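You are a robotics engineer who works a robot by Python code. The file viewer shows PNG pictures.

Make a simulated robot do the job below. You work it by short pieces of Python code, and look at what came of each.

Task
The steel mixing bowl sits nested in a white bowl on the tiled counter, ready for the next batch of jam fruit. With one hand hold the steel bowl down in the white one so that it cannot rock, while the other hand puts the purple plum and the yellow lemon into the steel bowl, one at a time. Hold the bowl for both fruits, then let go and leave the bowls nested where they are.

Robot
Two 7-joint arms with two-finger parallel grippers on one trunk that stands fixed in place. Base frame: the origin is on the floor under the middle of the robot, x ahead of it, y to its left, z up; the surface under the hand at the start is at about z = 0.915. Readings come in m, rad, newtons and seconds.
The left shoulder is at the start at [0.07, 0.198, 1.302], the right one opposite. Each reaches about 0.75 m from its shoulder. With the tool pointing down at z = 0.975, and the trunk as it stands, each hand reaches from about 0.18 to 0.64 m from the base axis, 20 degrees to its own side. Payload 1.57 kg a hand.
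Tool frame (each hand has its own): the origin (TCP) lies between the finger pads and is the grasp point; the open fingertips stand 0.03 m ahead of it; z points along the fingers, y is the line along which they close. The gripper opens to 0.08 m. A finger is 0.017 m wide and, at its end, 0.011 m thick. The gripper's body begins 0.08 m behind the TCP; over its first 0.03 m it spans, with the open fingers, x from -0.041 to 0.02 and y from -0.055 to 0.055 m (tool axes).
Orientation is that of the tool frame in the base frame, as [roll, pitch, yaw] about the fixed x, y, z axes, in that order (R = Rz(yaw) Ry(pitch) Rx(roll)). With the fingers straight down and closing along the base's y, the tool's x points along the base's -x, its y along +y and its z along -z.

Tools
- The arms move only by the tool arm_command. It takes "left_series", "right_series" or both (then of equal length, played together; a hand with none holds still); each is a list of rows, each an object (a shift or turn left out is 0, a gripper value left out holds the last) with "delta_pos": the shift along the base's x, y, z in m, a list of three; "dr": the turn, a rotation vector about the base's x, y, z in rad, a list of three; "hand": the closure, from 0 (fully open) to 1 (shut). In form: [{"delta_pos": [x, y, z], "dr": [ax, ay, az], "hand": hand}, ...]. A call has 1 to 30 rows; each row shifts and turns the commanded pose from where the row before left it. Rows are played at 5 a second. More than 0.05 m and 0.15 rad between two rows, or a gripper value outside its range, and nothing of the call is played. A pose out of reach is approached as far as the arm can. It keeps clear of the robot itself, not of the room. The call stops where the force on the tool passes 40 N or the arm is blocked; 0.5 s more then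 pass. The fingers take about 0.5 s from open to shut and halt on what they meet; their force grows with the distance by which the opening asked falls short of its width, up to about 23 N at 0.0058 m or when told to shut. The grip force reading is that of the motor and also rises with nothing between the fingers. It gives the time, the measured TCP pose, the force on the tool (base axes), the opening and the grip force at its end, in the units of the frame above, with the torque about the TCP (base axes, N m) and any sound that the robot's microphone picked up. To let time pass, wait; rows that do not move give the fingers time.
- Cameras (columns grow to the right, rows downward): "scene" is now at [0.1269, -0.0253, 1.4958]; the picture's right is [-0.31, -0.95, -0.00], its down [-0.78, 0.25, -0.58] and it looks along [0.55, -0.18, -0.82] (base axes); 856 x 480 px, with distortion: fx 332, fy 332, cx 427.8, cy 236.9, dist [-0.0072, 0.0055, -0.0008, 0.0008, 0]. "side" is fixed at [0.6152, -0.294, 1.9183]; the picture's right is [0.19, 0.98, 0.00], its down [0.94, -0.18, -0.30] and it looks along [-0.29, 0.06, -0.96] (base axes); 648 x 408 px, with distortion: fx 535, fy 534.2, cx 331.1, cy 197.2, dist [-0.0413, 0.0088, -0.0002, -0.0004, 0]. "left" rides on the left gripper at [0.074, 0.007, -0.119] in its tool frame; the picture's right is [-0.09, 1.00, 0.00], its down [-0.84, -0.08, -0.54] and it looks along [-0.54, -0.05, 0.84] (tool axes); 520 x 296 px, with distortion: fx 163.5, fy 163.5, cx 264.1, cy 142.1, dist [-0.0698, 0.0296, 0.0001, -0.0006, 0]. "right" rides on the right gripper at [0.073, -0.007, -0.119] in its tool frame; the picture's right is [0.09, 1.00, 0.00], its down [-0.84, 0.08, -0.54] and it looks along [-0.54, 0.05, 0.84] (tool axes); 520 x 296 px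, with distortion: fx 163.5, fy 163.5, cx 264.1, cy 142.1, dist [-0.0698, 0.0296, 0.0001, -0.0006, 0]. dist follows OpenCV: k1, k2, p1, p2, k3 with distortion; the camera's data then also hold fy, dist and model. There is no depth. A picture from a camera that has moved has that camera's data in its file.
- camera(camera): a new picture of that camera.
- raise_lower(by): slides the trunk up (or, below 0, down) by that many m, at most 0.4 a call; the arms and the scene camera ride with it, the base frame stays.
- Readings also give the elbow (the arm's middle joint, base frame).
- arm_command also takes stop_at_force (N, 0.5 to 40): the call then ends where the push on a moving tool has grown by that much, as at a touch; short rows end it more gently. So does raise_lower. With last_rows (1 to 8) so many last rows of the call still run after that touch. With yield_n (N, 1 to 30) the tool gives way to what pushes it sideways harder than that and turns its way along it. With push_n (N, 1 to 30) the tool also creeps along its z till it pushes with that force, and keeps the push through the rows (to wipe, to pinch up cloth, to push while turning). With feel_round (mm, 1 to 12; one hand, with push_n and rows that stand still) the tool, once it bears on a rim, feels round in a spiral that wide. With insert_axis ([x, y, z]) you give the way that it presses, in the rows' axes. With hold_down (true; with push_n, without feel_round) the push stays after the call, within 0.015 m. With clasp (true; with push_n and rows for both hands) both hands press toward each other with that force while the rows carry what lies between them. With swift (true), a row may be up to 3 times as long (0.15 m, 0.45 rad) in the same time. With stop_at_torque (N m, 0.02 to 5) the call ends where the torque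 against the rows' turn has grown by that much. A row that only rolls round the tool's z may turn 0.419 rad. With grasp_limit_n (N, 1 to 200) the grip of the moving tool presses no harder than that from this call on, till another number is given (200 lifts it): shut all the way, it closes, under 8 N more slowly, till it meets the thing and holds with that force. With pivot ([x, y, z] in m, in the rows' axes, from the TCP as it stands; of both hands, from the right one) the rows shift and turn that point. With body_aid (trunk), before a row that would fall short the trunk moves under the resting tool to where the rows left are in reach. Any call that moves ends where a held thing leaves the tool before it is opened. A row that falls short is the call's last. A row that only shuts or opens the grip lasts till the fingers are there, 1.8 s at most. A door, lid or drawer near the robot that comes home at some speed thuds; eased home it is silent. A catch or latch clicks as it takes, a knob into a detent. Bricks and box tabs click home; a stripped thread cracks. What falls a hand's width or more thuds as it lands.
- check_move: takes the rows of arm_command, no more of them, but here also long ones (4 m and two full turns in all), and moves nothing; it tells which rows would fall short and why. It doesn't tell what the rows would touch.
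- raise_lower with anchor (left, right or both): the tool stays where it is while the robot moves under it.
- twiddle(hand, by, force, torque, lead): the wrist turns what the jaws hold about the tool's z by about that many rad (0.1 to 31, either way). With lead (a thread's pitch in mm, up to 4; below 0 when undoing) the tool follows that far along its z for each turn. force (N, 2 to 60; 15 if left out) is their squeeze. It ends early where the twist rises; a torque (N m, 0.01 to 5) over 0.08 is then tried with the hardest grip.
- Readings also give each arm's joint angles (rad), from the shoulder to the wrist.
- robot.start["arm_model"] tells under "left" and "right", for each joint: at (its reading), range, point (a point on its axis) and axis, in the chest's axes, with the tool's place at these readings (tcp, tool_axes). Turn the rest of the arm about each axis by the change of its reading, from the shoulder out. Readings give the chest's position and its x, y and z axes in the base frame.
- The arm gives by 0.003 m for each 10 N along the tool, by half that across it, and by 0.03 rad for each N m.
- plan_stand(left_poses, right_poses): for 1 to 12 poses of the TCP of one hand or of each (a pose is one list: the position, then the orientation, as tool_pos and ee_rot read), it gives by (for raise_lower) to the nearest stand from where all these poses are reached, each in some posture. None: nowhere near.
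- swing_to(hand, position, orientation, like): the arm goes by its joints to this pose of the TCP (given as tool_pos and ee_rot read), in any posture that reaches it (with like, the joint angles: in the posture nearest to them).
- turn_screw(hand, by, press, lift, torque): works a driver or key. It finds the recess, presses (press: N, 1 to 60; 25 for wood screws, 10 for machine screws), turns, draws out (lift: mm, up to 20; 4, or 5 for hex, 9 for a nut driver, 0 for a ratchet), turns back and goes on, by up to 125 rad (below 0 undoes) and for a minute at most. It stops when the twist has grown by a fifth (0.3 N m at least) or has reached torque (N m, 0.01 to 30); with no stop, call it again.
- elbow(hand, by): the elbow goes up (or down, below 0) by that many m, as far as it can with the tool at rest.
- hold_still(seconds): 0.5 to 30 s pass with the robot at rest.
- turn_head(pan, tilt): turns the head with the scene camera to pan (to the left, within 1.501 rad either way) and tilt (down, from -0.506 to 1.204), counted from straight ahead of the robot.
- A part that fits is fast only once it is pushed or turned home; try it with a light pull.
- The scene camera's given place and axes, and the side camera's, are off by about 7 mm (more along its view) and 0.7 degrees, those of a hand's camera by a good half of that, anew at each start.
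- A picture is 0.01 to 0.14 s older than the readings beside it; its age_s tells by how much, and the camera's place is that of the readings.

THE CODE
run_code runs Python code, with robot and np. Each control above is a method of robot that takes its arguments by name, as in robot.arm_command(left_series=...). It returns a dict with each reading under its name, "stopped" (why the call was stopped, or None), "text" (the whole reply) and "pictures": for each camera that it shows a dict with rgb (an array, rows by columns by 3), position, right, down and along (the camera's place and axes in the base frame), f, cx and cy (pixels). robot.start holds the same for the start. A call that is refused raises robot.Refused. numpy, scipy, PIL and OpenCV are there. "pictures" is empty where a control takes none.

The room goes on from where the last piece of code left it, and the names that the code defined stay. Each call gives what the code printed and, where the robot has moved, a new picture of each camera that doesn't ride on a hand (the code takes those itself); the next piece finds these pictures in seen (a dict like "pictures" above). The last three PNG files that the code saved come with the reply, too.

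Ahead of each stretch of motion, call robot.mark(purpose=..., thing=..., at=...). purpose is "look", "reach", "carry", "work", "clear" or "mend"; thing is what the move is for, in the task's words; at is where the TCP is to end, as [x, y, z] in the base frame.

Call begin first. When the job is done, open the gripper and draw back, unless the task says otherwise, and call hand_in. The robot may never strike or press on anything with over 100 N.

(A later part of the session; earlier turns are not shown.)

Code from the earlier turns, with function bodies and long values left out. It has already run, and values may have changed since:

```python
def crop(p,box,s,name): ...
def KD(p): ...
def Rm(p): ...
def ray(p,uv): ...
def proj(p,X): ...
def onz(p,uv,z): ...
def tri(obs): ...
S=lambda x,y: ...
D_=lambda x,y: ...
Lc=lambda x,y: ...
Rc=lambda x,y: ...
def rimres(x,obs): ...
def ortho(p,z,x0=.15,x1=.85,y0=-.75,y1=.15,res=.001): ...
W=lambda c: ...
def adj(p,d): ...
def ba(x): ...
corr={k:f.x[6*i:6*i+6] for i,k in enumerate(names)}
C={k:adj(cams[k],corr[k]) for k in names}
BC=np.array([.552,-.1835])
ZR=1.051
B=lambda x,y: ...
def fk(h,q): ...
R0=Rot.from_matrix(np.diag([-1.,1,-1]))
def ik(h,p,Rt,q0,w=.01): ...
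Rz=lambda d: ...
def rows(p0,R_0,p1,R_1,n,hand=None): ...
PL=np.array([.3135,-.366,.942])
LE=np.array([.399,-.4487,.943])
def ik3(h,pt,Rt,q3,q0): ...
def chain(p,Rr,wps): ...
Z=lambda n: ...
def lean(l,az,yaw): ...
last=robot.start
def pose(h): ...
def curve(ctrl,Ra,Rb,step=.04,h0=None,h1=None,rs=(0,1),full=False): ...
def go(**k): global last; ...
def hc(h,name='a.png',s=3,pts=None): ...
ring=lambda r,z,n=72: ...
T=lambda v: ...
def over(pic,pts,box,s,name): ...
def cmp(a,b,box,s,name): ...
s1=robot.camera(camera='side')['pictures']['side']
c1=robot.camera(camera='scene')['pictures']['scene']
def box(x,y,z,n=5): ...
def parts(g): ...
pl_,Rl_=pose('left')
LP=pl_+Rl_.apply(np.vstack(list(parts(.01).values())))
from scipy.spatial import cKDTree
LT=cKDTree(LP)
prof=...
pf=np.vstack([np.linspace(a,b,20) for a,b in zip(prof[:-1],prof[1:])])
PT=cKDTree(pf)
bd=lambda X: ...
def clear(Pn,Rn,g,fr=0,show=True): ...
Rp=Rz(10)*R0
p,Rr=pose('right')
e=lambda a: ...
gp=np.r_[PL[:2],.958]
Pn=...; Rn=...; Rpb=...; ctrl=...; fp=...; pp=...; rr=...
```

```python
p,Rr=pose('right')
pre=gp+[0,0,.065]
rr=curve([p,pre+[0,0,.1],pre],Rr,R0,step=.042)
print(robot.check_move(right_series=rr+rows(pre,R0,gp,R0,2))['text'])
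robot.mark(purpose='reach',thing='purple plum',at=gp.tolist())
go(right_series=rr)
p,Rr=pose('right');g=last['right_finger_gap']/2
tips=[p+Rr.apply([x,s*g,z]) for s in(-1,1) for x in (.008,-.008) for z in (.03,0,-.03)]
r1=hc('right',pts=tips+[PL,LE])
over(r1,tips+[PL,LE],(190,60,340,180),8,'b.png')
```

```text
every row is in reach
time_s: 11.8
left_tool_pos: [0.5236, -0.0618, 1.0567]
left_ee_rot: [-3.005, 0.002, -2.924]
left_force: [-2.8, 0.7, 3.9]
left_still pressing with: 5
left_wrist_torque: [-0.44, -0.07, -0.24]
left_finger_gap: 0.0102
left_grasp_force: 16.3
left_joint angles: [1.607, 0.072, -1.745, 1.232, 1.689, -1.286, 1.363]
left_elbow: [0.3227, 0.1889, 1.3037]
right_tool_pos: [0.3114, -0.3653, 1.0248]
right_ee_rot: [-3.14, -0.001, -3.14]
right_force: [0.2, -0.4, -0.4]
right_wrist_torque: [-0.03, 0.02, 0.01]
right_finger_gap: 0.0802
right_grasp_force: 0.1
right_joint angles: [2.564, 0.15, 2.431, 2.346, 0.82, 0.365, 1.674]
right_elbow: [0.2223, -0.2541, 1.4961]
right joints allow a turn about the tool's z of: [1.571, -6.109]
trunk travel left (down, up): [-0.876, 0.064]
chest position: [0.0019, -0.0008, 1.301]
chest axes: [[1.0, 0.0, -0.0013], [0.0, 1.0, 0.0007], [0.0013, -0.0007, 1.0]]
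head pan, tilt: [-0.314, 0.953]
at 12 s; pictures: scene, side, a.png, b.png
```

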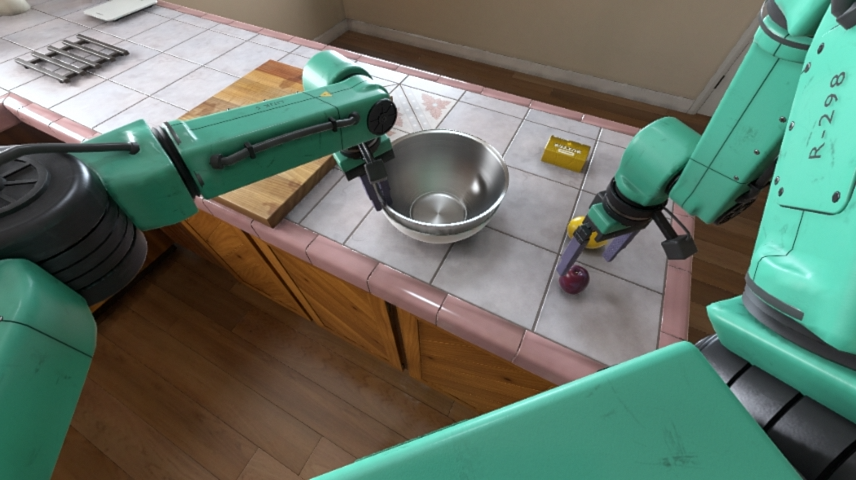

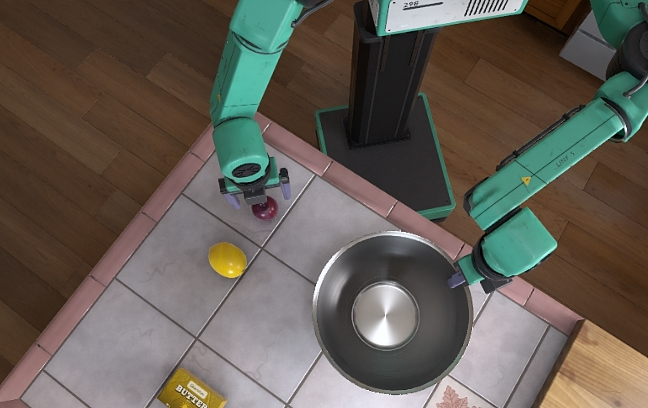

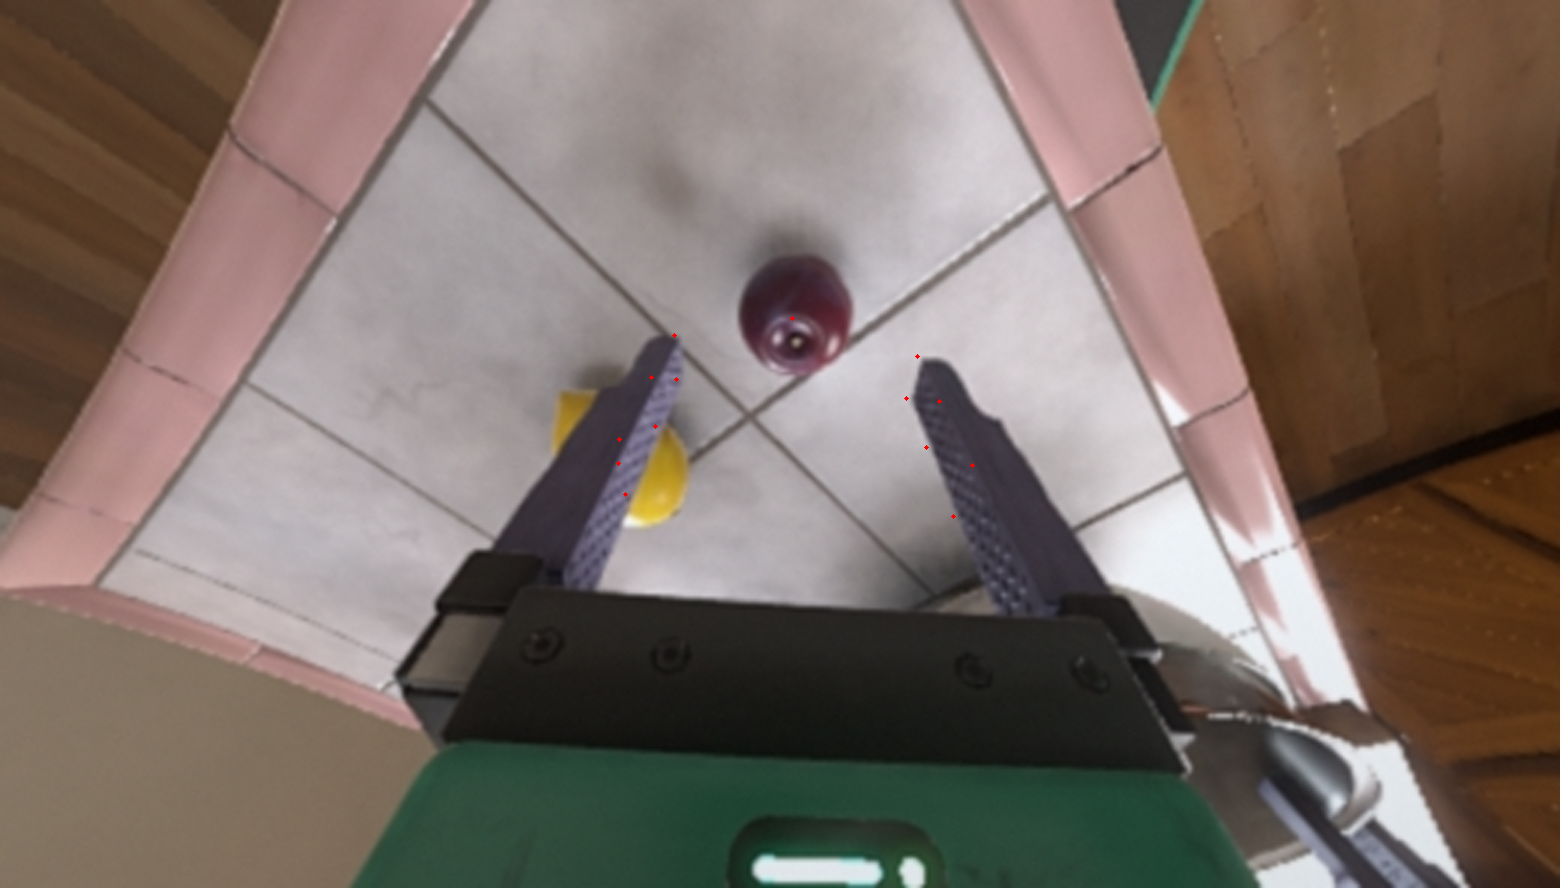

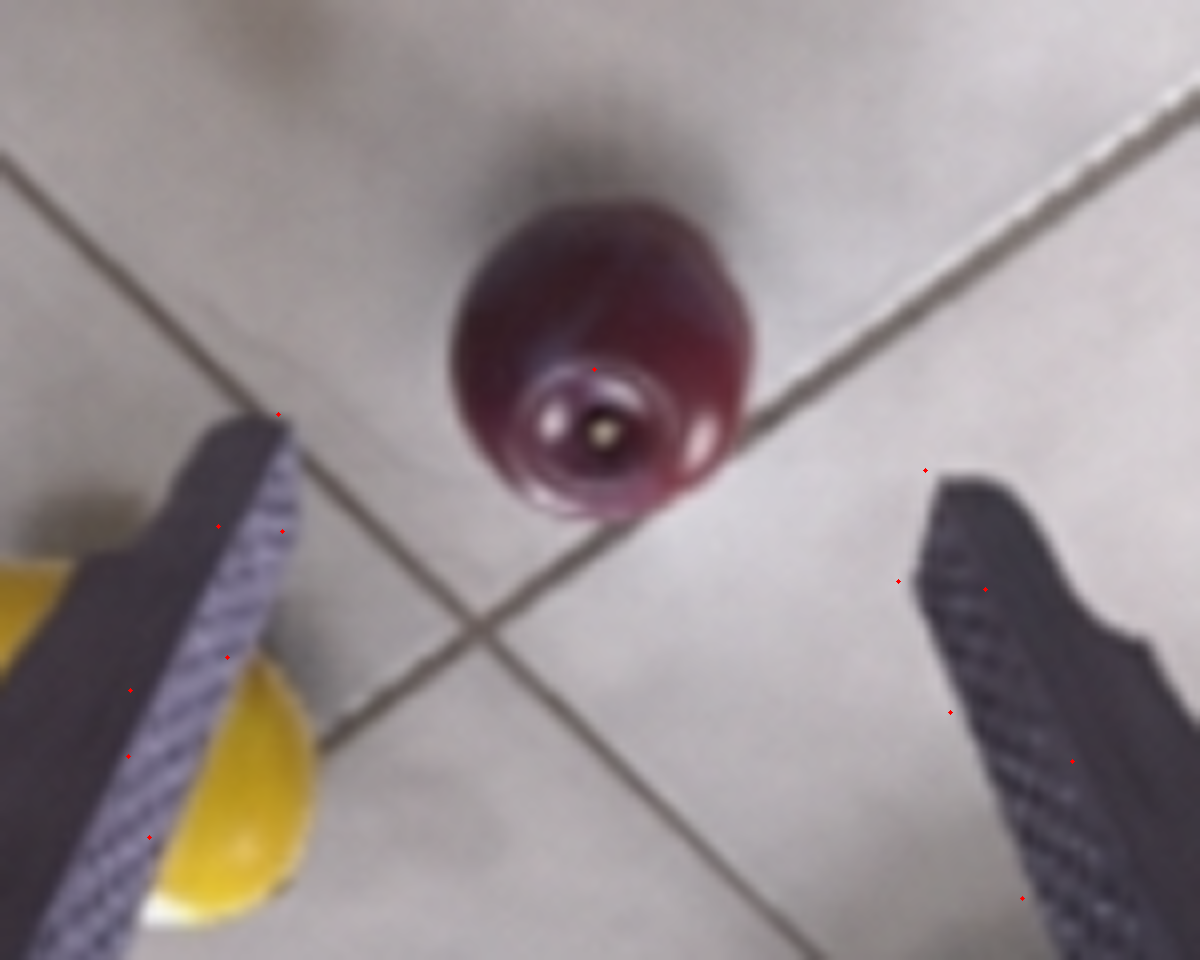

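```python
uv=(190+602/8-.5,60+360/8-.5)
print(tri([(r1,uv),(C['sd'],D_(299,111)),(C['sc'],S(1122,848))]),onz(r1,uv,.942))
gp=np.array([.3125,-.366,.958])
Rpb=lean(11,88,0);fp=np.r_[BC+.028*e(178),.9255+.026];pp=fp-Rpb.apply([0,0,.016])
def carry_ctrl(gp): return [gp,gp+[0,0,.15],[.40,-.31,1.13],[.50,-.22,1.17],pp+[0,-.015,.16],pp+[0,0,.016]]
p,Rr=pose('right');dn=curve([p,gp],Rr,R0,step=.03)
t=robot.check_move(right_series=dn+curve(carry_ctrl(gp),R0,Rpb,rs=(.05,.5))+[dict(delta_pos=[0,0,-.02])])['text'];print(t)
go(right_series=dn+Z(1))
go(right_series=[dict(hand=1.),dict(hand=1.)],grasp_limit_n=8)
r2=hc('right')
```

```text
(array([ 0.31262927, -0.36573697,  0.94484522]), [array([-0.7,  1.3]), array([-0.4, -0.6]), array([-0.6,  0.7])]) [ 0.3117973  -0.36491353  0.942     ]
every row is in reach
time_s: 13.1
left_tool_pos: [0.5237, -0.0618, 1.0566]
left_ee_rot: [-3.007, 0.002, -2.924]
left_force: [-1.4, -0.2, 4.7]
left_still pressing with: 5
left_wrist_torque: [-0.38, -0.02, -0.22]
left_finger_gap: 0.0107
left_grasp_force: 16.8
left_joint angles: [1.607, 0.073, -1.747, 1.234, 1.689, -1.286, 1.361]
left_elbow: [0.3186, 0.1896, 1.3071]
right_tool_pos: [0.3149, -0.3673, 0.9564]
right_ee_rot: [-3.14, -0.001, -3.14]
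right_force: [-0.5, -0.1, -0.1]
right_wrist_torque: [-0.04, 0.0, 0.0]
right_finger_gap: 0.0802
right_grasp_force: 0.1
right_joint angles: [2.426, 0.489, 2.56, 2.199, 0.557, 0.119, 1.85]
right_elbow: [0.2259, -0.3253, 1.446]
right joints allow a turn about the tool's z of: [1.222, -5.411]
trunk travel left (down, up): [-0.876, 0.064]
chest position: [0.0016, -0.0008, 1.3016]
chest axes: [[1.0, 0.0001, -0.0014], [-0.0001, 1.0, 0.0011], [0.0014, -0.0011, 1.0]]
head pan, tilt: [-0.314, 0.953]
time_s: 16.8
left_tool_pos: [0.5237, -0.0618, 1.0566]
left_ee_rot: [-3.005, 0.002, -2.924]
left_force: [-1.8, 0.2, 4.6]
left_mean force: [-1.85, 0.61, 4.73]
left_still pressing with: 5
left_wrist_torque: [-0.39, -0.07, -0.24]
left_finger_gap: 0.0107
left_grasp_force: 16.2
left_joint angles: [1.607, 0.073, -1.747, 1.234, 1.689, -1.286, 1.363]
left_elbow: [0.3186, 0.1896, 1.3071]
right_tool_pos: [0.3148, -0.3669, 0.9566]
right_ee_rot: [-3.14, -0.001, -3.14]
right_force: [-0.5, 0.0, 0.1]
right_mean force: [-0.06, -0.05, 0.03]
right_wrist_torque: [-0.03, 0.01, -0.02]
right_finger_gap: 0.0461
right_grasp_force: 6.6
right_joint angles: [2.426, 0.487, 2.56, 2.201, 0.56, 0.119, 1.845]
right_elbow: [0.2259, -0.3253, 1.446]
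right joints allow a turn about the tool's z of: [1.222, -5.411]
trunk travel left (down, up): [-0.876, 0.064]
chest position: [0.0016, -0.0007, 1.3016]
chest axes: [[1.0, 0.0, -0.0014], [0.0, 1.0, 0.001], [0.0014, -0.001, 1.0]]
head pan, tilt: [-0.314, 0.953]
at 17 s; pictures: scene, side, a.png
```

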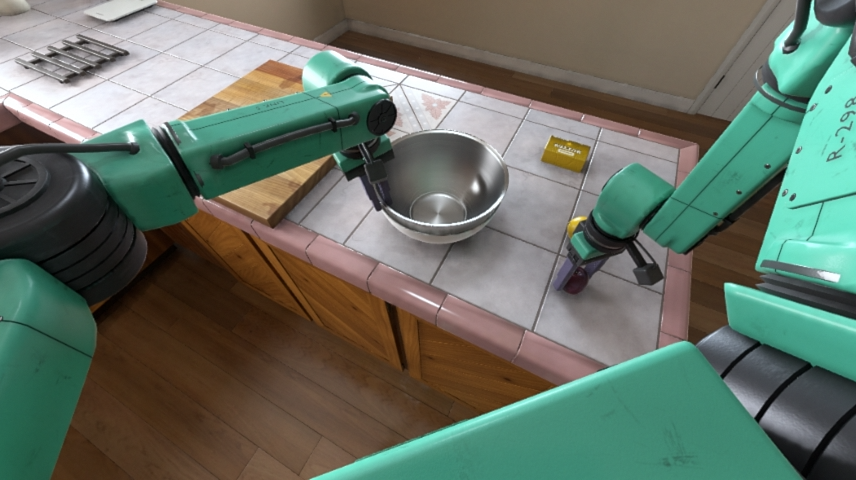

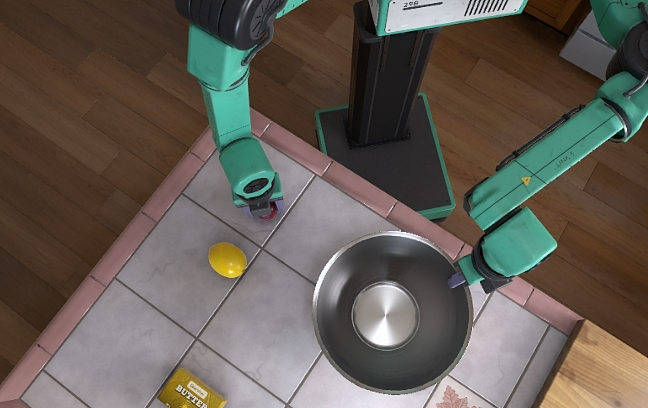

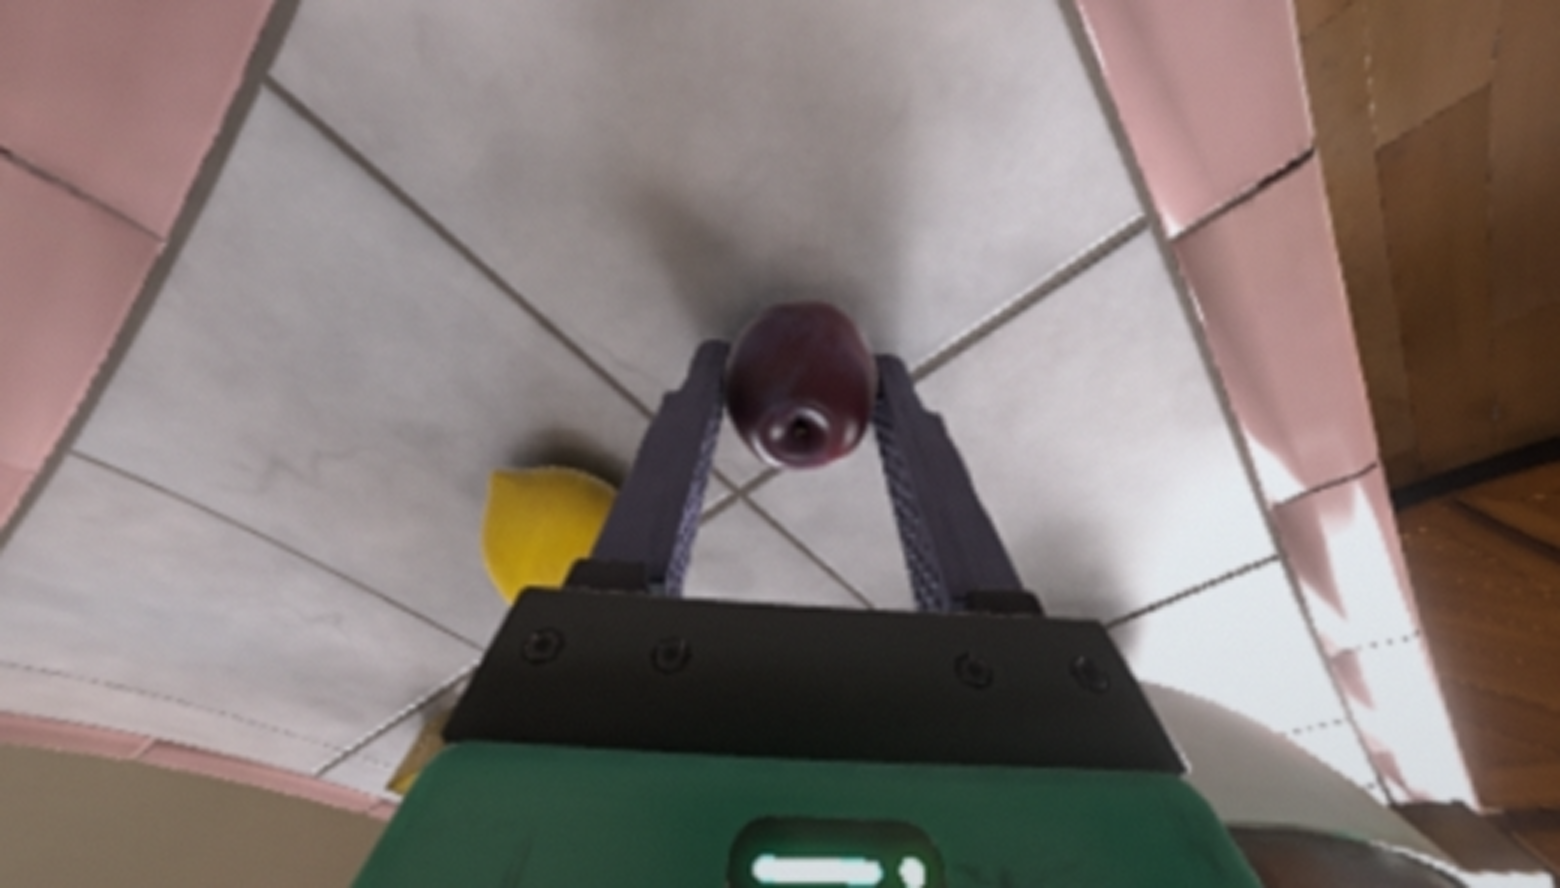

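```python
p,Rr=pose('right')
rr=curve(carry_ctrl(p),Rr,Rpb,rs=(.05,.5),step=.036)
t=robot.check_move(right_series=rr+[dict(delta_pos=[0,0,-.02])])['text'];print(t,pp)
assert t=='every row is in reach'
robot.mark(purpose='carry',thing='purple plum',at=pp.tolist())
go(right_series=rr)
r3=hc('right',pts=ring(.062,.93,36)+[[*BC,.9255]])
l4=hc('left','b.png')
c1=robot.camera(camera='scene')['pictures']['scene'];crop(c1,(335,85,555,255),5,'c.png')
```

```text
every row is in reach [ 0.52391051 -0.1855739   0.96720603]
time_s: 20.4
left_tool_pos: [0.524, -0.0615, 1.0542]
left_ee_rot: [-3.003, 0.004, -2.923]
left_force: [-0.4, 0.1, 4.6]
left_still pressing with: 5
left_wrist_torque: [-0.45, -0.17, -0.16]
left_finger_gap: 0.0107
left_grasp_force: 16.7
left_joint angles: [1.609, 0.08, -1.747, 1.248, 1.684, -1.281, 1.372]
left_elbow: [0.3226, 0.1895, 1.3078]
right_tool_pos: [0.5233, -0.1863, 0.9826]
right_ee_rot: [2.947, 0.013, 3.141]
right_force: [0.2, -0.3, -1.0]
right_wrist_torque: [0.0, -0.01, 0.01]
right_finger_gap: 0.0461
right_grasp_force: 6.8
right_joint angles: [1.955, -0.337, 2.569, 1.527, 1.192, 0.934, 2.258]
right_elbow: [0.3014, -0.1279, 1.3727]
right joints allow a turn about the tool's z of: [0.698, -5.236]
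trunk travel left (down, up): [-0.876, 0.064]
chest position: [0.0025, -0.0005, 1.3013]
chest axes: [[1.0, 0.0, -0.0024], [0.0, 1.0, 0.0004], [0.0024, -0.0004, 1.0]]
head pan, tilt: [-0.314, 0.953]
at 20 s; pictures: scene, side, a.png, b.png, c.png
```

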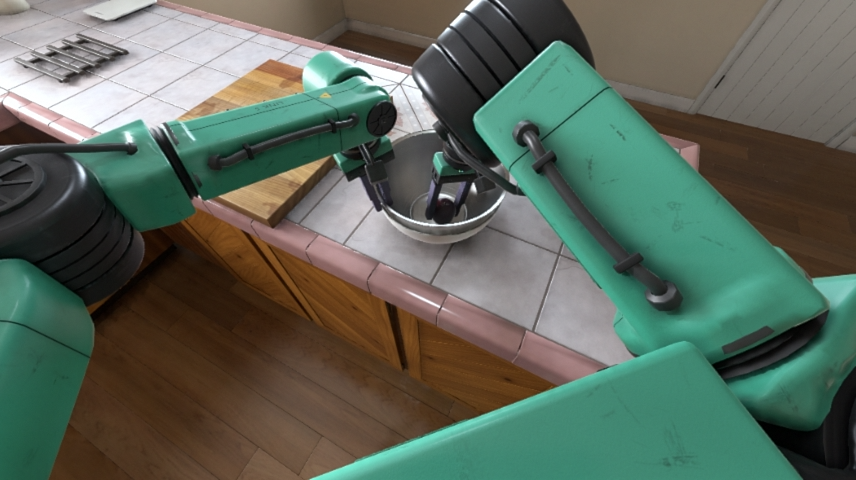

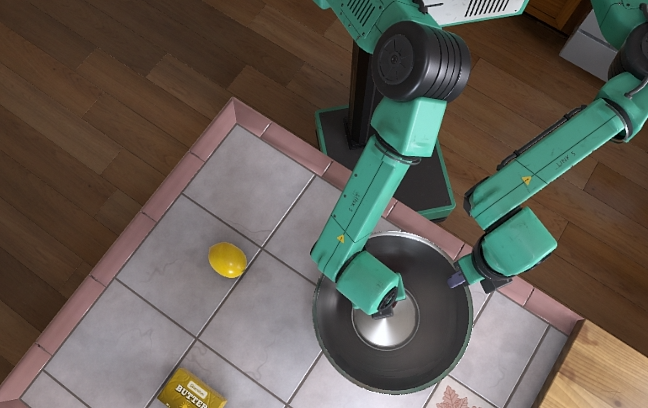

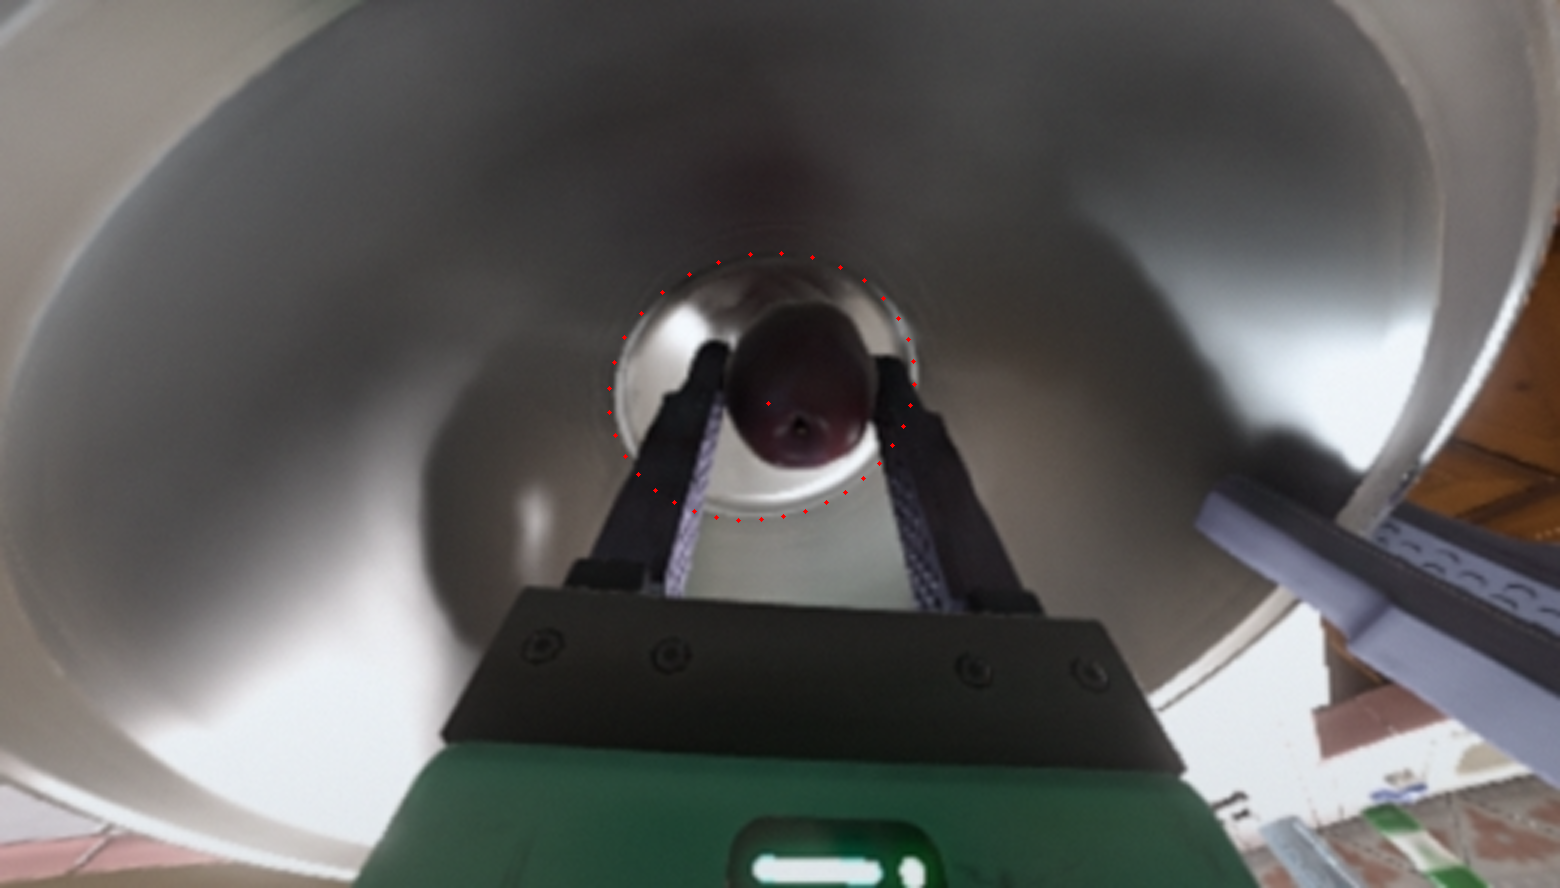

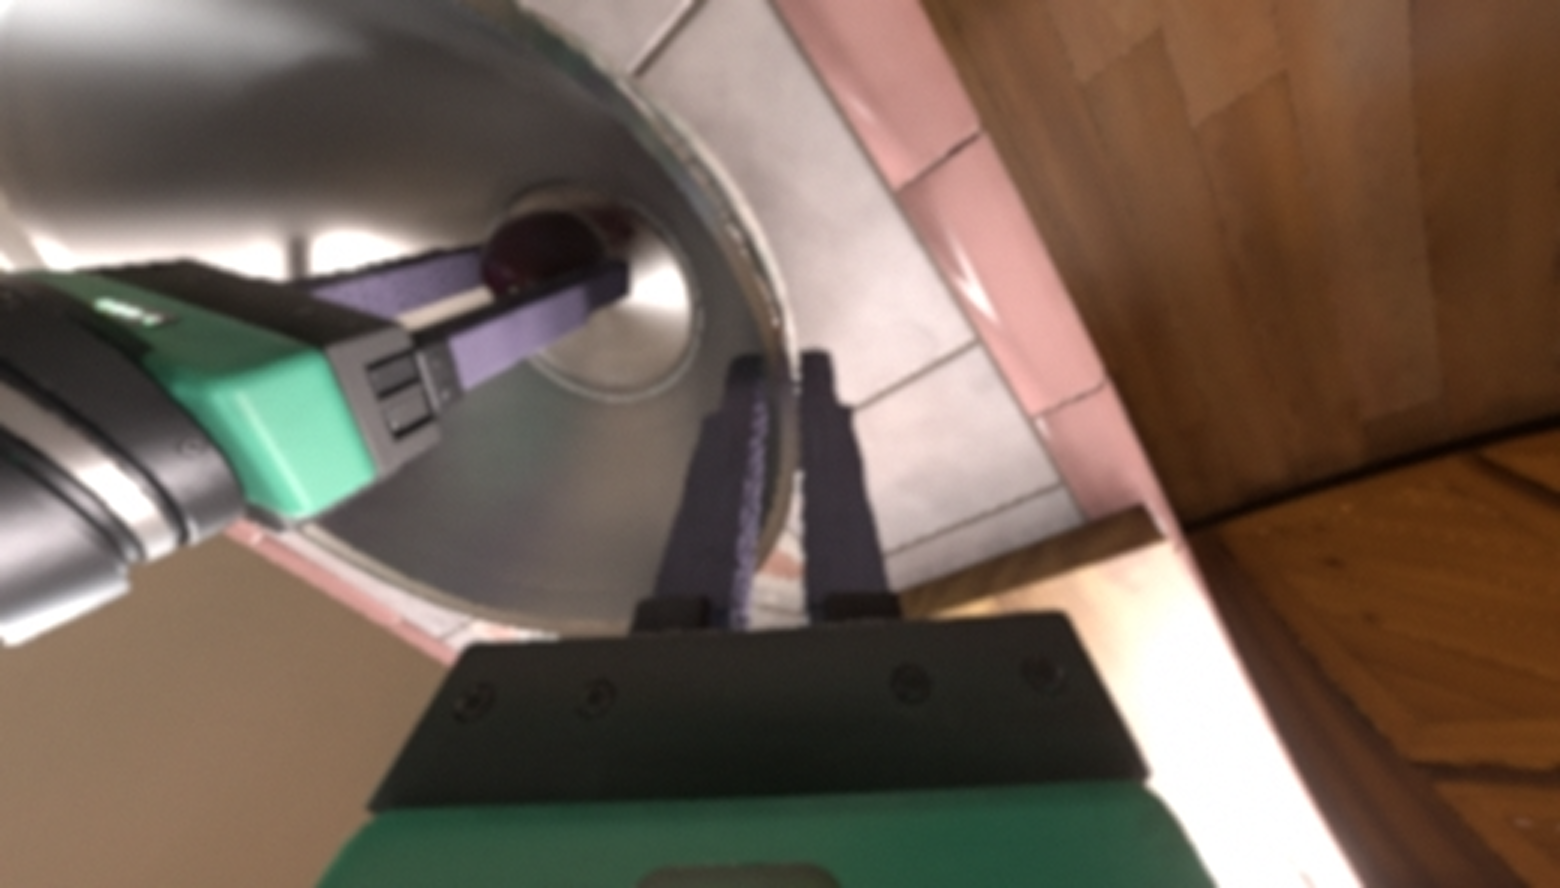

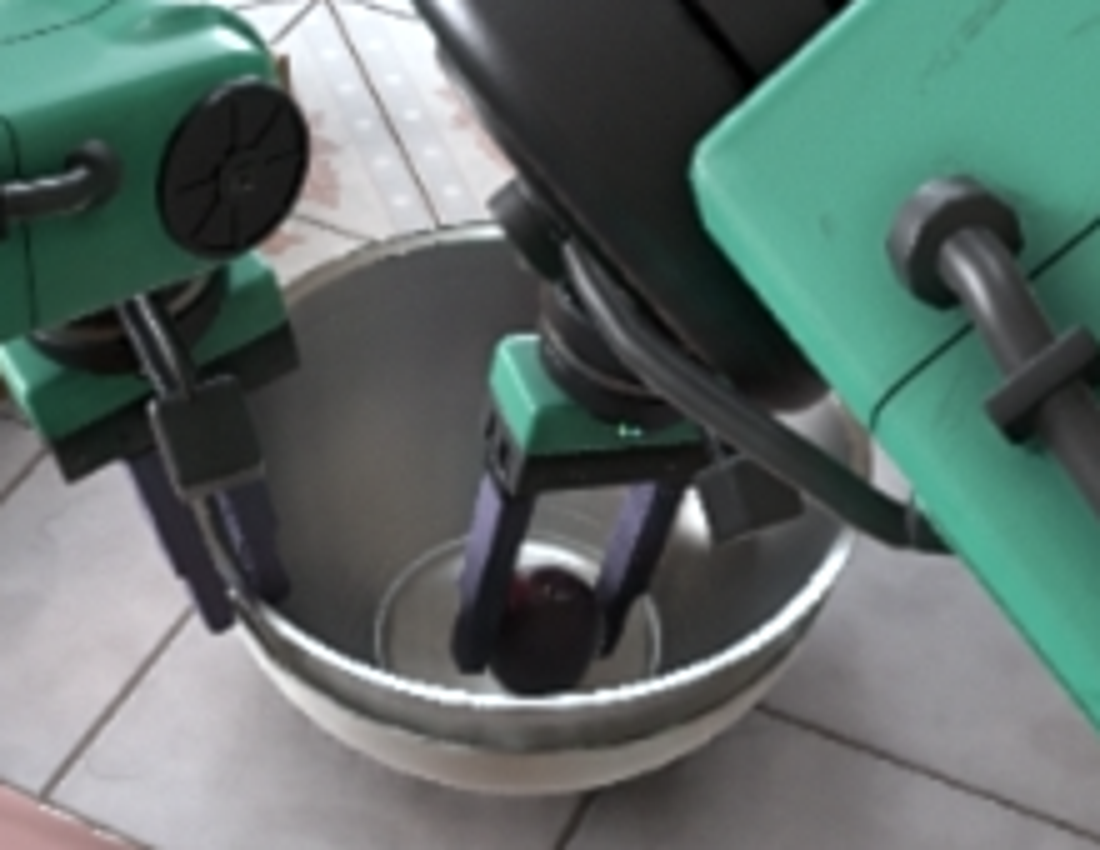

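```python
go(right_series=[dict(delta_pos=[0,0,-d]) for d in (.004,.004,.003,.002,.002,.002,.002,.002,.002)],stop_at_force=2)
l4=hc('left','b.png')
```

```text
time_s: 22.2
left_tool_pos: [0.524, -0.0615, 1.0542]
left_ee_rot: [-3.003, 0.004, -2.923]
left_force: [-1.1, 1.1, 4.6]
left_still pressing with: 5
left_wrist_torque: [-0.43, -0.11, -0.17]
left_finger_gap: 0.0107
left_grasp_force: 16.5
left_joint angles: [1.609, 0.08, -1.747, 1.25, 1.684, -1.281, 1.372]
left_elbow: [0.3226, 0.1895, 1.3078]
right_tool_pos: [0.5228, -0.1864, 0.9685]
right_ee_rot: [2.947, 0.013, 3.139]
right_force: [-1.0, 0.1, -1.4]
right_wrist_torque: [0.0, -0.01, 0.0]
right_finger_gap: 0.0463
right_grasp_force: 6.7
right_joint angles: [1.918, -0.33, 2.573, 1.504, 1.208, 0.913, 2.253]
right_elbow: [0.3058, -0.1339, 1.3612]
right joints allow a turn about the tool's z of: [0.698, -5.236]
trunk travel left (down, up): [-0.875, 0.065]
chest position: [0.0026, -0.0005, 1.3012]
chest axes: [[1.0, 0.0, -0.0024], [0.0, 1.0, 0.0004], [0.0024, -0.0004, 1.0]]
head pan, tilt: [-0.314, 0.953]
stopped in row 7 (right hand): the force on the tool changed by as much as was asked; the commanded pose now lies on the row's line, as far along as the tool got
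at 22 s; pictures: scene, side, b.png
```

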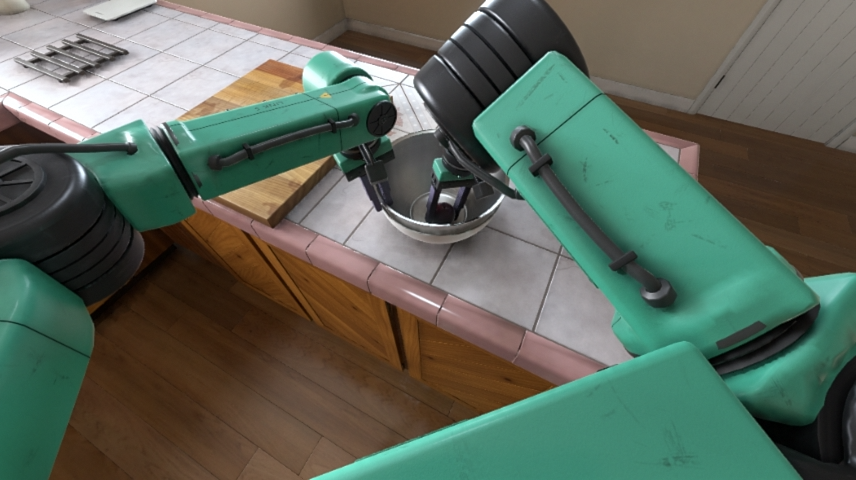

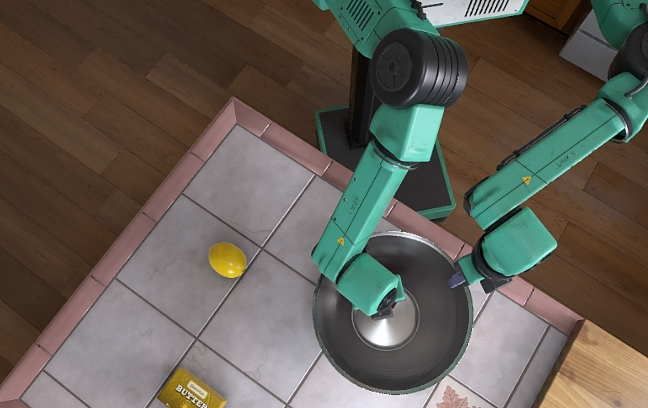

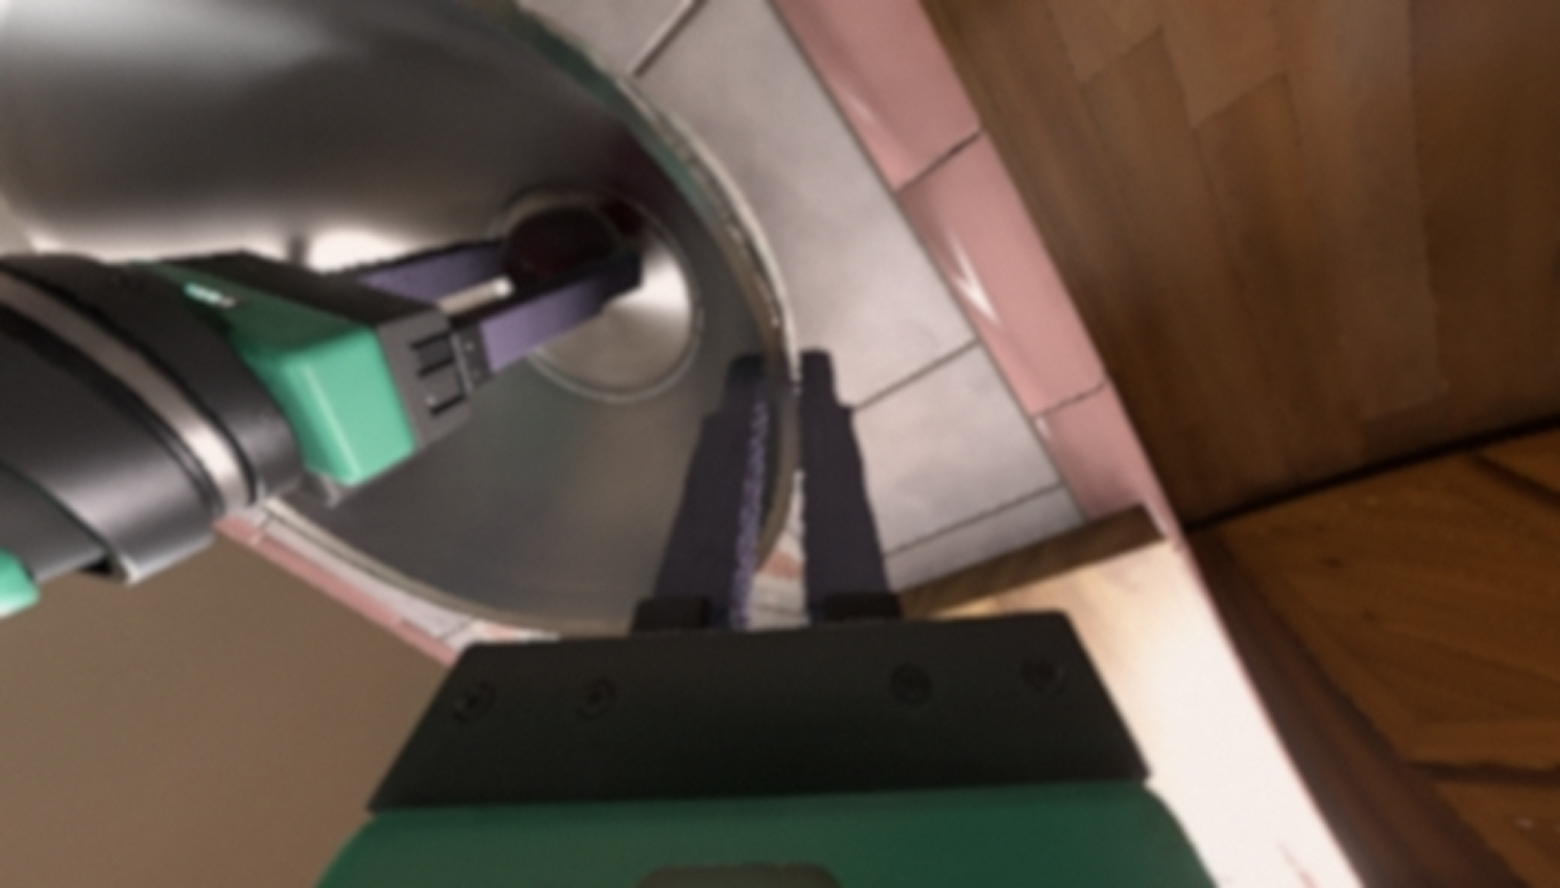

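```python
p,Rr=pose('right')
Rl=Rz(44)*R0;gl=np.array([.3982,-.4487,.957]);pre=gl+[0,0,.065]
ctrl=[p,p+[0,-.02,.17],[.51,-.23,1.17],[.42,-.41,1.15],pre+[0,0,.08],pre]
rr,Pn,Rn=curve(ctrl,Rr,Rl,rs=(.4,.95),step=.04,full=True)
for i,r in enumerate(rr): r['hand']=float(np.interp(i,[4,8],[.25,0]))
clear(Pn,Rn,.07)
t=robot.check_move(right_series=rr+rows(pre,Rl,gl,Rl,2))['text'];print(t)
assert t=='every row is in reach'
robot.mark(purpose='clear',thing='purple plum',at=p.tolist())
go(right_series=[dict(hand=.25),dict(hand=.25)])
assert last['right_finger_gap']>.055
robot.mark(purpose='reach',thing='yellow lemon',at=gl.tolist())
go(right_series=rr)
p,Rr=pose('right');g=last['right_finger_gap']/2
tips=[p+Rr.apply([x,s*g,z]) for s in(-1,1) for x in (.008,-.008) for z in (.03,0,-.03)]
r4=hc('right',pts=tips+[LE])
over(r4,tips+[LE],(190,60,340,180),8,'b.png')
s1=robot.camera(camera='side')['pictures']['side'];over(adj(s1,corr['sd']),ring(.1293,ZR),(300,220,490,408),4,'c.png')
```

```text
[ 0.523 -0.186  0.968] {'f': 0.003, 'body': 0.025, 'cam': 0.016, 'wrist': 0.043, 'left': 0.052, 'fruit': 0.029}
[ 0.523 -0.188  0.981] {'f': 0.013, 'body': 0.026, 'cam': 0.028, 'wrist': 0.054, 'left': 0.046, 'fruit': 0.042}
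[ 0.522 -0.192  1.007] {'f': 0.031, 'body': 0.033, 'cam': 0.054, 'wrist': 0.077, 'left': 0.042, 'fruit': 0.068}
[ 0.521 -0.199  1.045] {'f': 0.041, 'body': 0.063, 'cam': 0.092, 'wrist': 0.114, 'left': 0.042, 'fruit': 0.084}
[ 0.516 -0.212  1.081] {'f': 0.037, 'body': 0.097, 'cam': 0.128, 'wrist': 0.149, 'left': 0.056, 'fruit': 0.079}
[ 0.507 -0.234  1.111] {'f': 0.028, 'body': 0.128, 'cam': 0.159, 'wrist': 0.18, 'left': 0.072, 'fruit': 0.073}
[ 0.492 -0.264  1.13 ] {'f': 0.042, 'body': 0.15, 'cam': 0.183, 'wrist': 0.201, 'left': 0.099, 'fruit': 0.07}
[ 0.476 -0.298  1.137] {'f': 0.059, 'body': 0.164, 'cam': 0.2, 'wrist': 0.214, 'left': 0.136, 'fruit': 0.074}
[ 0.458 -0.332  1.136] {'f': 0.063, 'body': 0.169, 'cam': 0.212, 'wrist': 0.219, 'left': 0.17, 'fruit': 0.085}
[ 0.441 -0.366  1.129] {'f': 0.073, 'body': 0.166, 'cam': 0.224, 'wrist': 0.216, 'left': 0.2, 'fruit': 0.105}
[ 0.425 -0.398  1.115] {'f': 0.098, 'body': 0.16, 'cam': 0.238, 'wrist': 0.21, 'left': 0.232, 'fruit': 0.13}
[ 0.411 -0.425  1.092] {'f': 0.127, 'body': 0.154, 'cam': 0.248, 'wrist': 0.201, 'left': 0.26, 'fruit': 0.153}
[ 0.401 -0.444  1.06 ] {'f': 0.151, 'body': 0.146, 'cam': 0.25, 'wrist': 0.186, 'left': 0.277, 'fruit': 0.172}
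[ 0.398 -0.448  1.035] {'f': 0.158, 'body': 0.138, 'cam': 0.245, 'wrist': 0.171, 'left': 0.282, 'fruit': 0.179}
[ 0.398 -0.449  1.022] {'f': 0.159, 'body': 0.133, 'cam': 0.241, 'wrist': 0.163, 'left': 0.282, 'fruit': 0.181}
every row is in reach
time_s: 23.1
left_tool_pos: [0.524, -0.0615, 1.0542]
left_ee_rot: [-3.003, 0.004, -2.923]
left_force: [-0.1, -0.5, 4.7]
left_mean force: [-1.13, -0.35, 4.91]
left_still pressing with: 5
left_wrist_torque: [-0.41, -0.13, -0.19]
left_finger_gap: 0.0107
left_grasp_force: 16.8
left_joint angles: [1.609, 0.079, -1.747, 1.248, 1.684, -1.281, 1.372]
left_elbow: [0.3226, 0.1895, 1.3078]
right_tool_pos: [0.5225, -0.1865, 0.9684]
right_ee_rot: [2.947, 0.013, 3.141]
right_force: [-0.6, 0.8, 0.1]
right_mean force: [-0.04, -0.11, -0.38]
right_wrist_torque: [-0.02, 0.03, 0.01]
right_finger_gap: 0.0598
right_grasp_force: 0.0
right_joint angles: [1.916, -0.328, 2.573, 1.504, 1.208, 0.913, 2.251]
right_elbow: [0.3058, -0.1339, 1.3612]
right joints allow a turn about the tool's z of: [0.698, -5.236]
trunk travel left (down, up): [-0.875, 0.065]
chest position: [0.0025, -0.0005, 1.3013]
chest axes: [[1.0, 0.0, -0.0023], [0.0, 1.0, 0.0004], [0.0023, -0.0004, 1.0]]
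head pan, tilt: [-0.314, 0.953]
time_s: 26.3
left_tool_pos: [0.5242, -0.0615, 1.0541]
left_ee_rot: [-3.006, 0.004, -2.923]
left_force: [-2.7, 0.8, 4.1]
left_still pressing with: 5
left_wrist_torque: [-0.42, -0.11, -0.2]
left_finger_gap: 0.0108
left_grasp_force: 16.2
left_joint angles: [1.607, 0.077, -1.745, 1.239, 1.686, -1.285, 1.367]
left_elbow: [0.3208, 0.1899, 1.3063]
right_tool_pos: [0.3971, -0.4481, 1.0214]
right_ee_rot: [3.14, -0.004, -2.377]
right_force: [-0.7, 0.3, -0.1]
right_wrist_torque: [0.0, 0.0, -0.01]
right_finger_gap: 0.0797
right_grasp_force: 0.2
right_joint angles: [2.224, 0.19, 2.344, 1.775, 0.815, 0.73, 1.04]
right_elbow: [0.2744, -0.2652, 1.43]
right joints allow a turn about the tool's z of: [2.094, -4.538]
trunk travel left (down, up): [-0.875, 0.065]
chest position: [0.0026, -0.0023, 1.3009]
chest axes: [[1.0, 0.0, -0.0017], [0.0, 1.0, 0.0009], [0.0017, -0.0009, 1.0]]
head pan, tilt: [-0.314, 0.953]
at 26 s; pictures: scene, side, a.png, b.png, c.png
```

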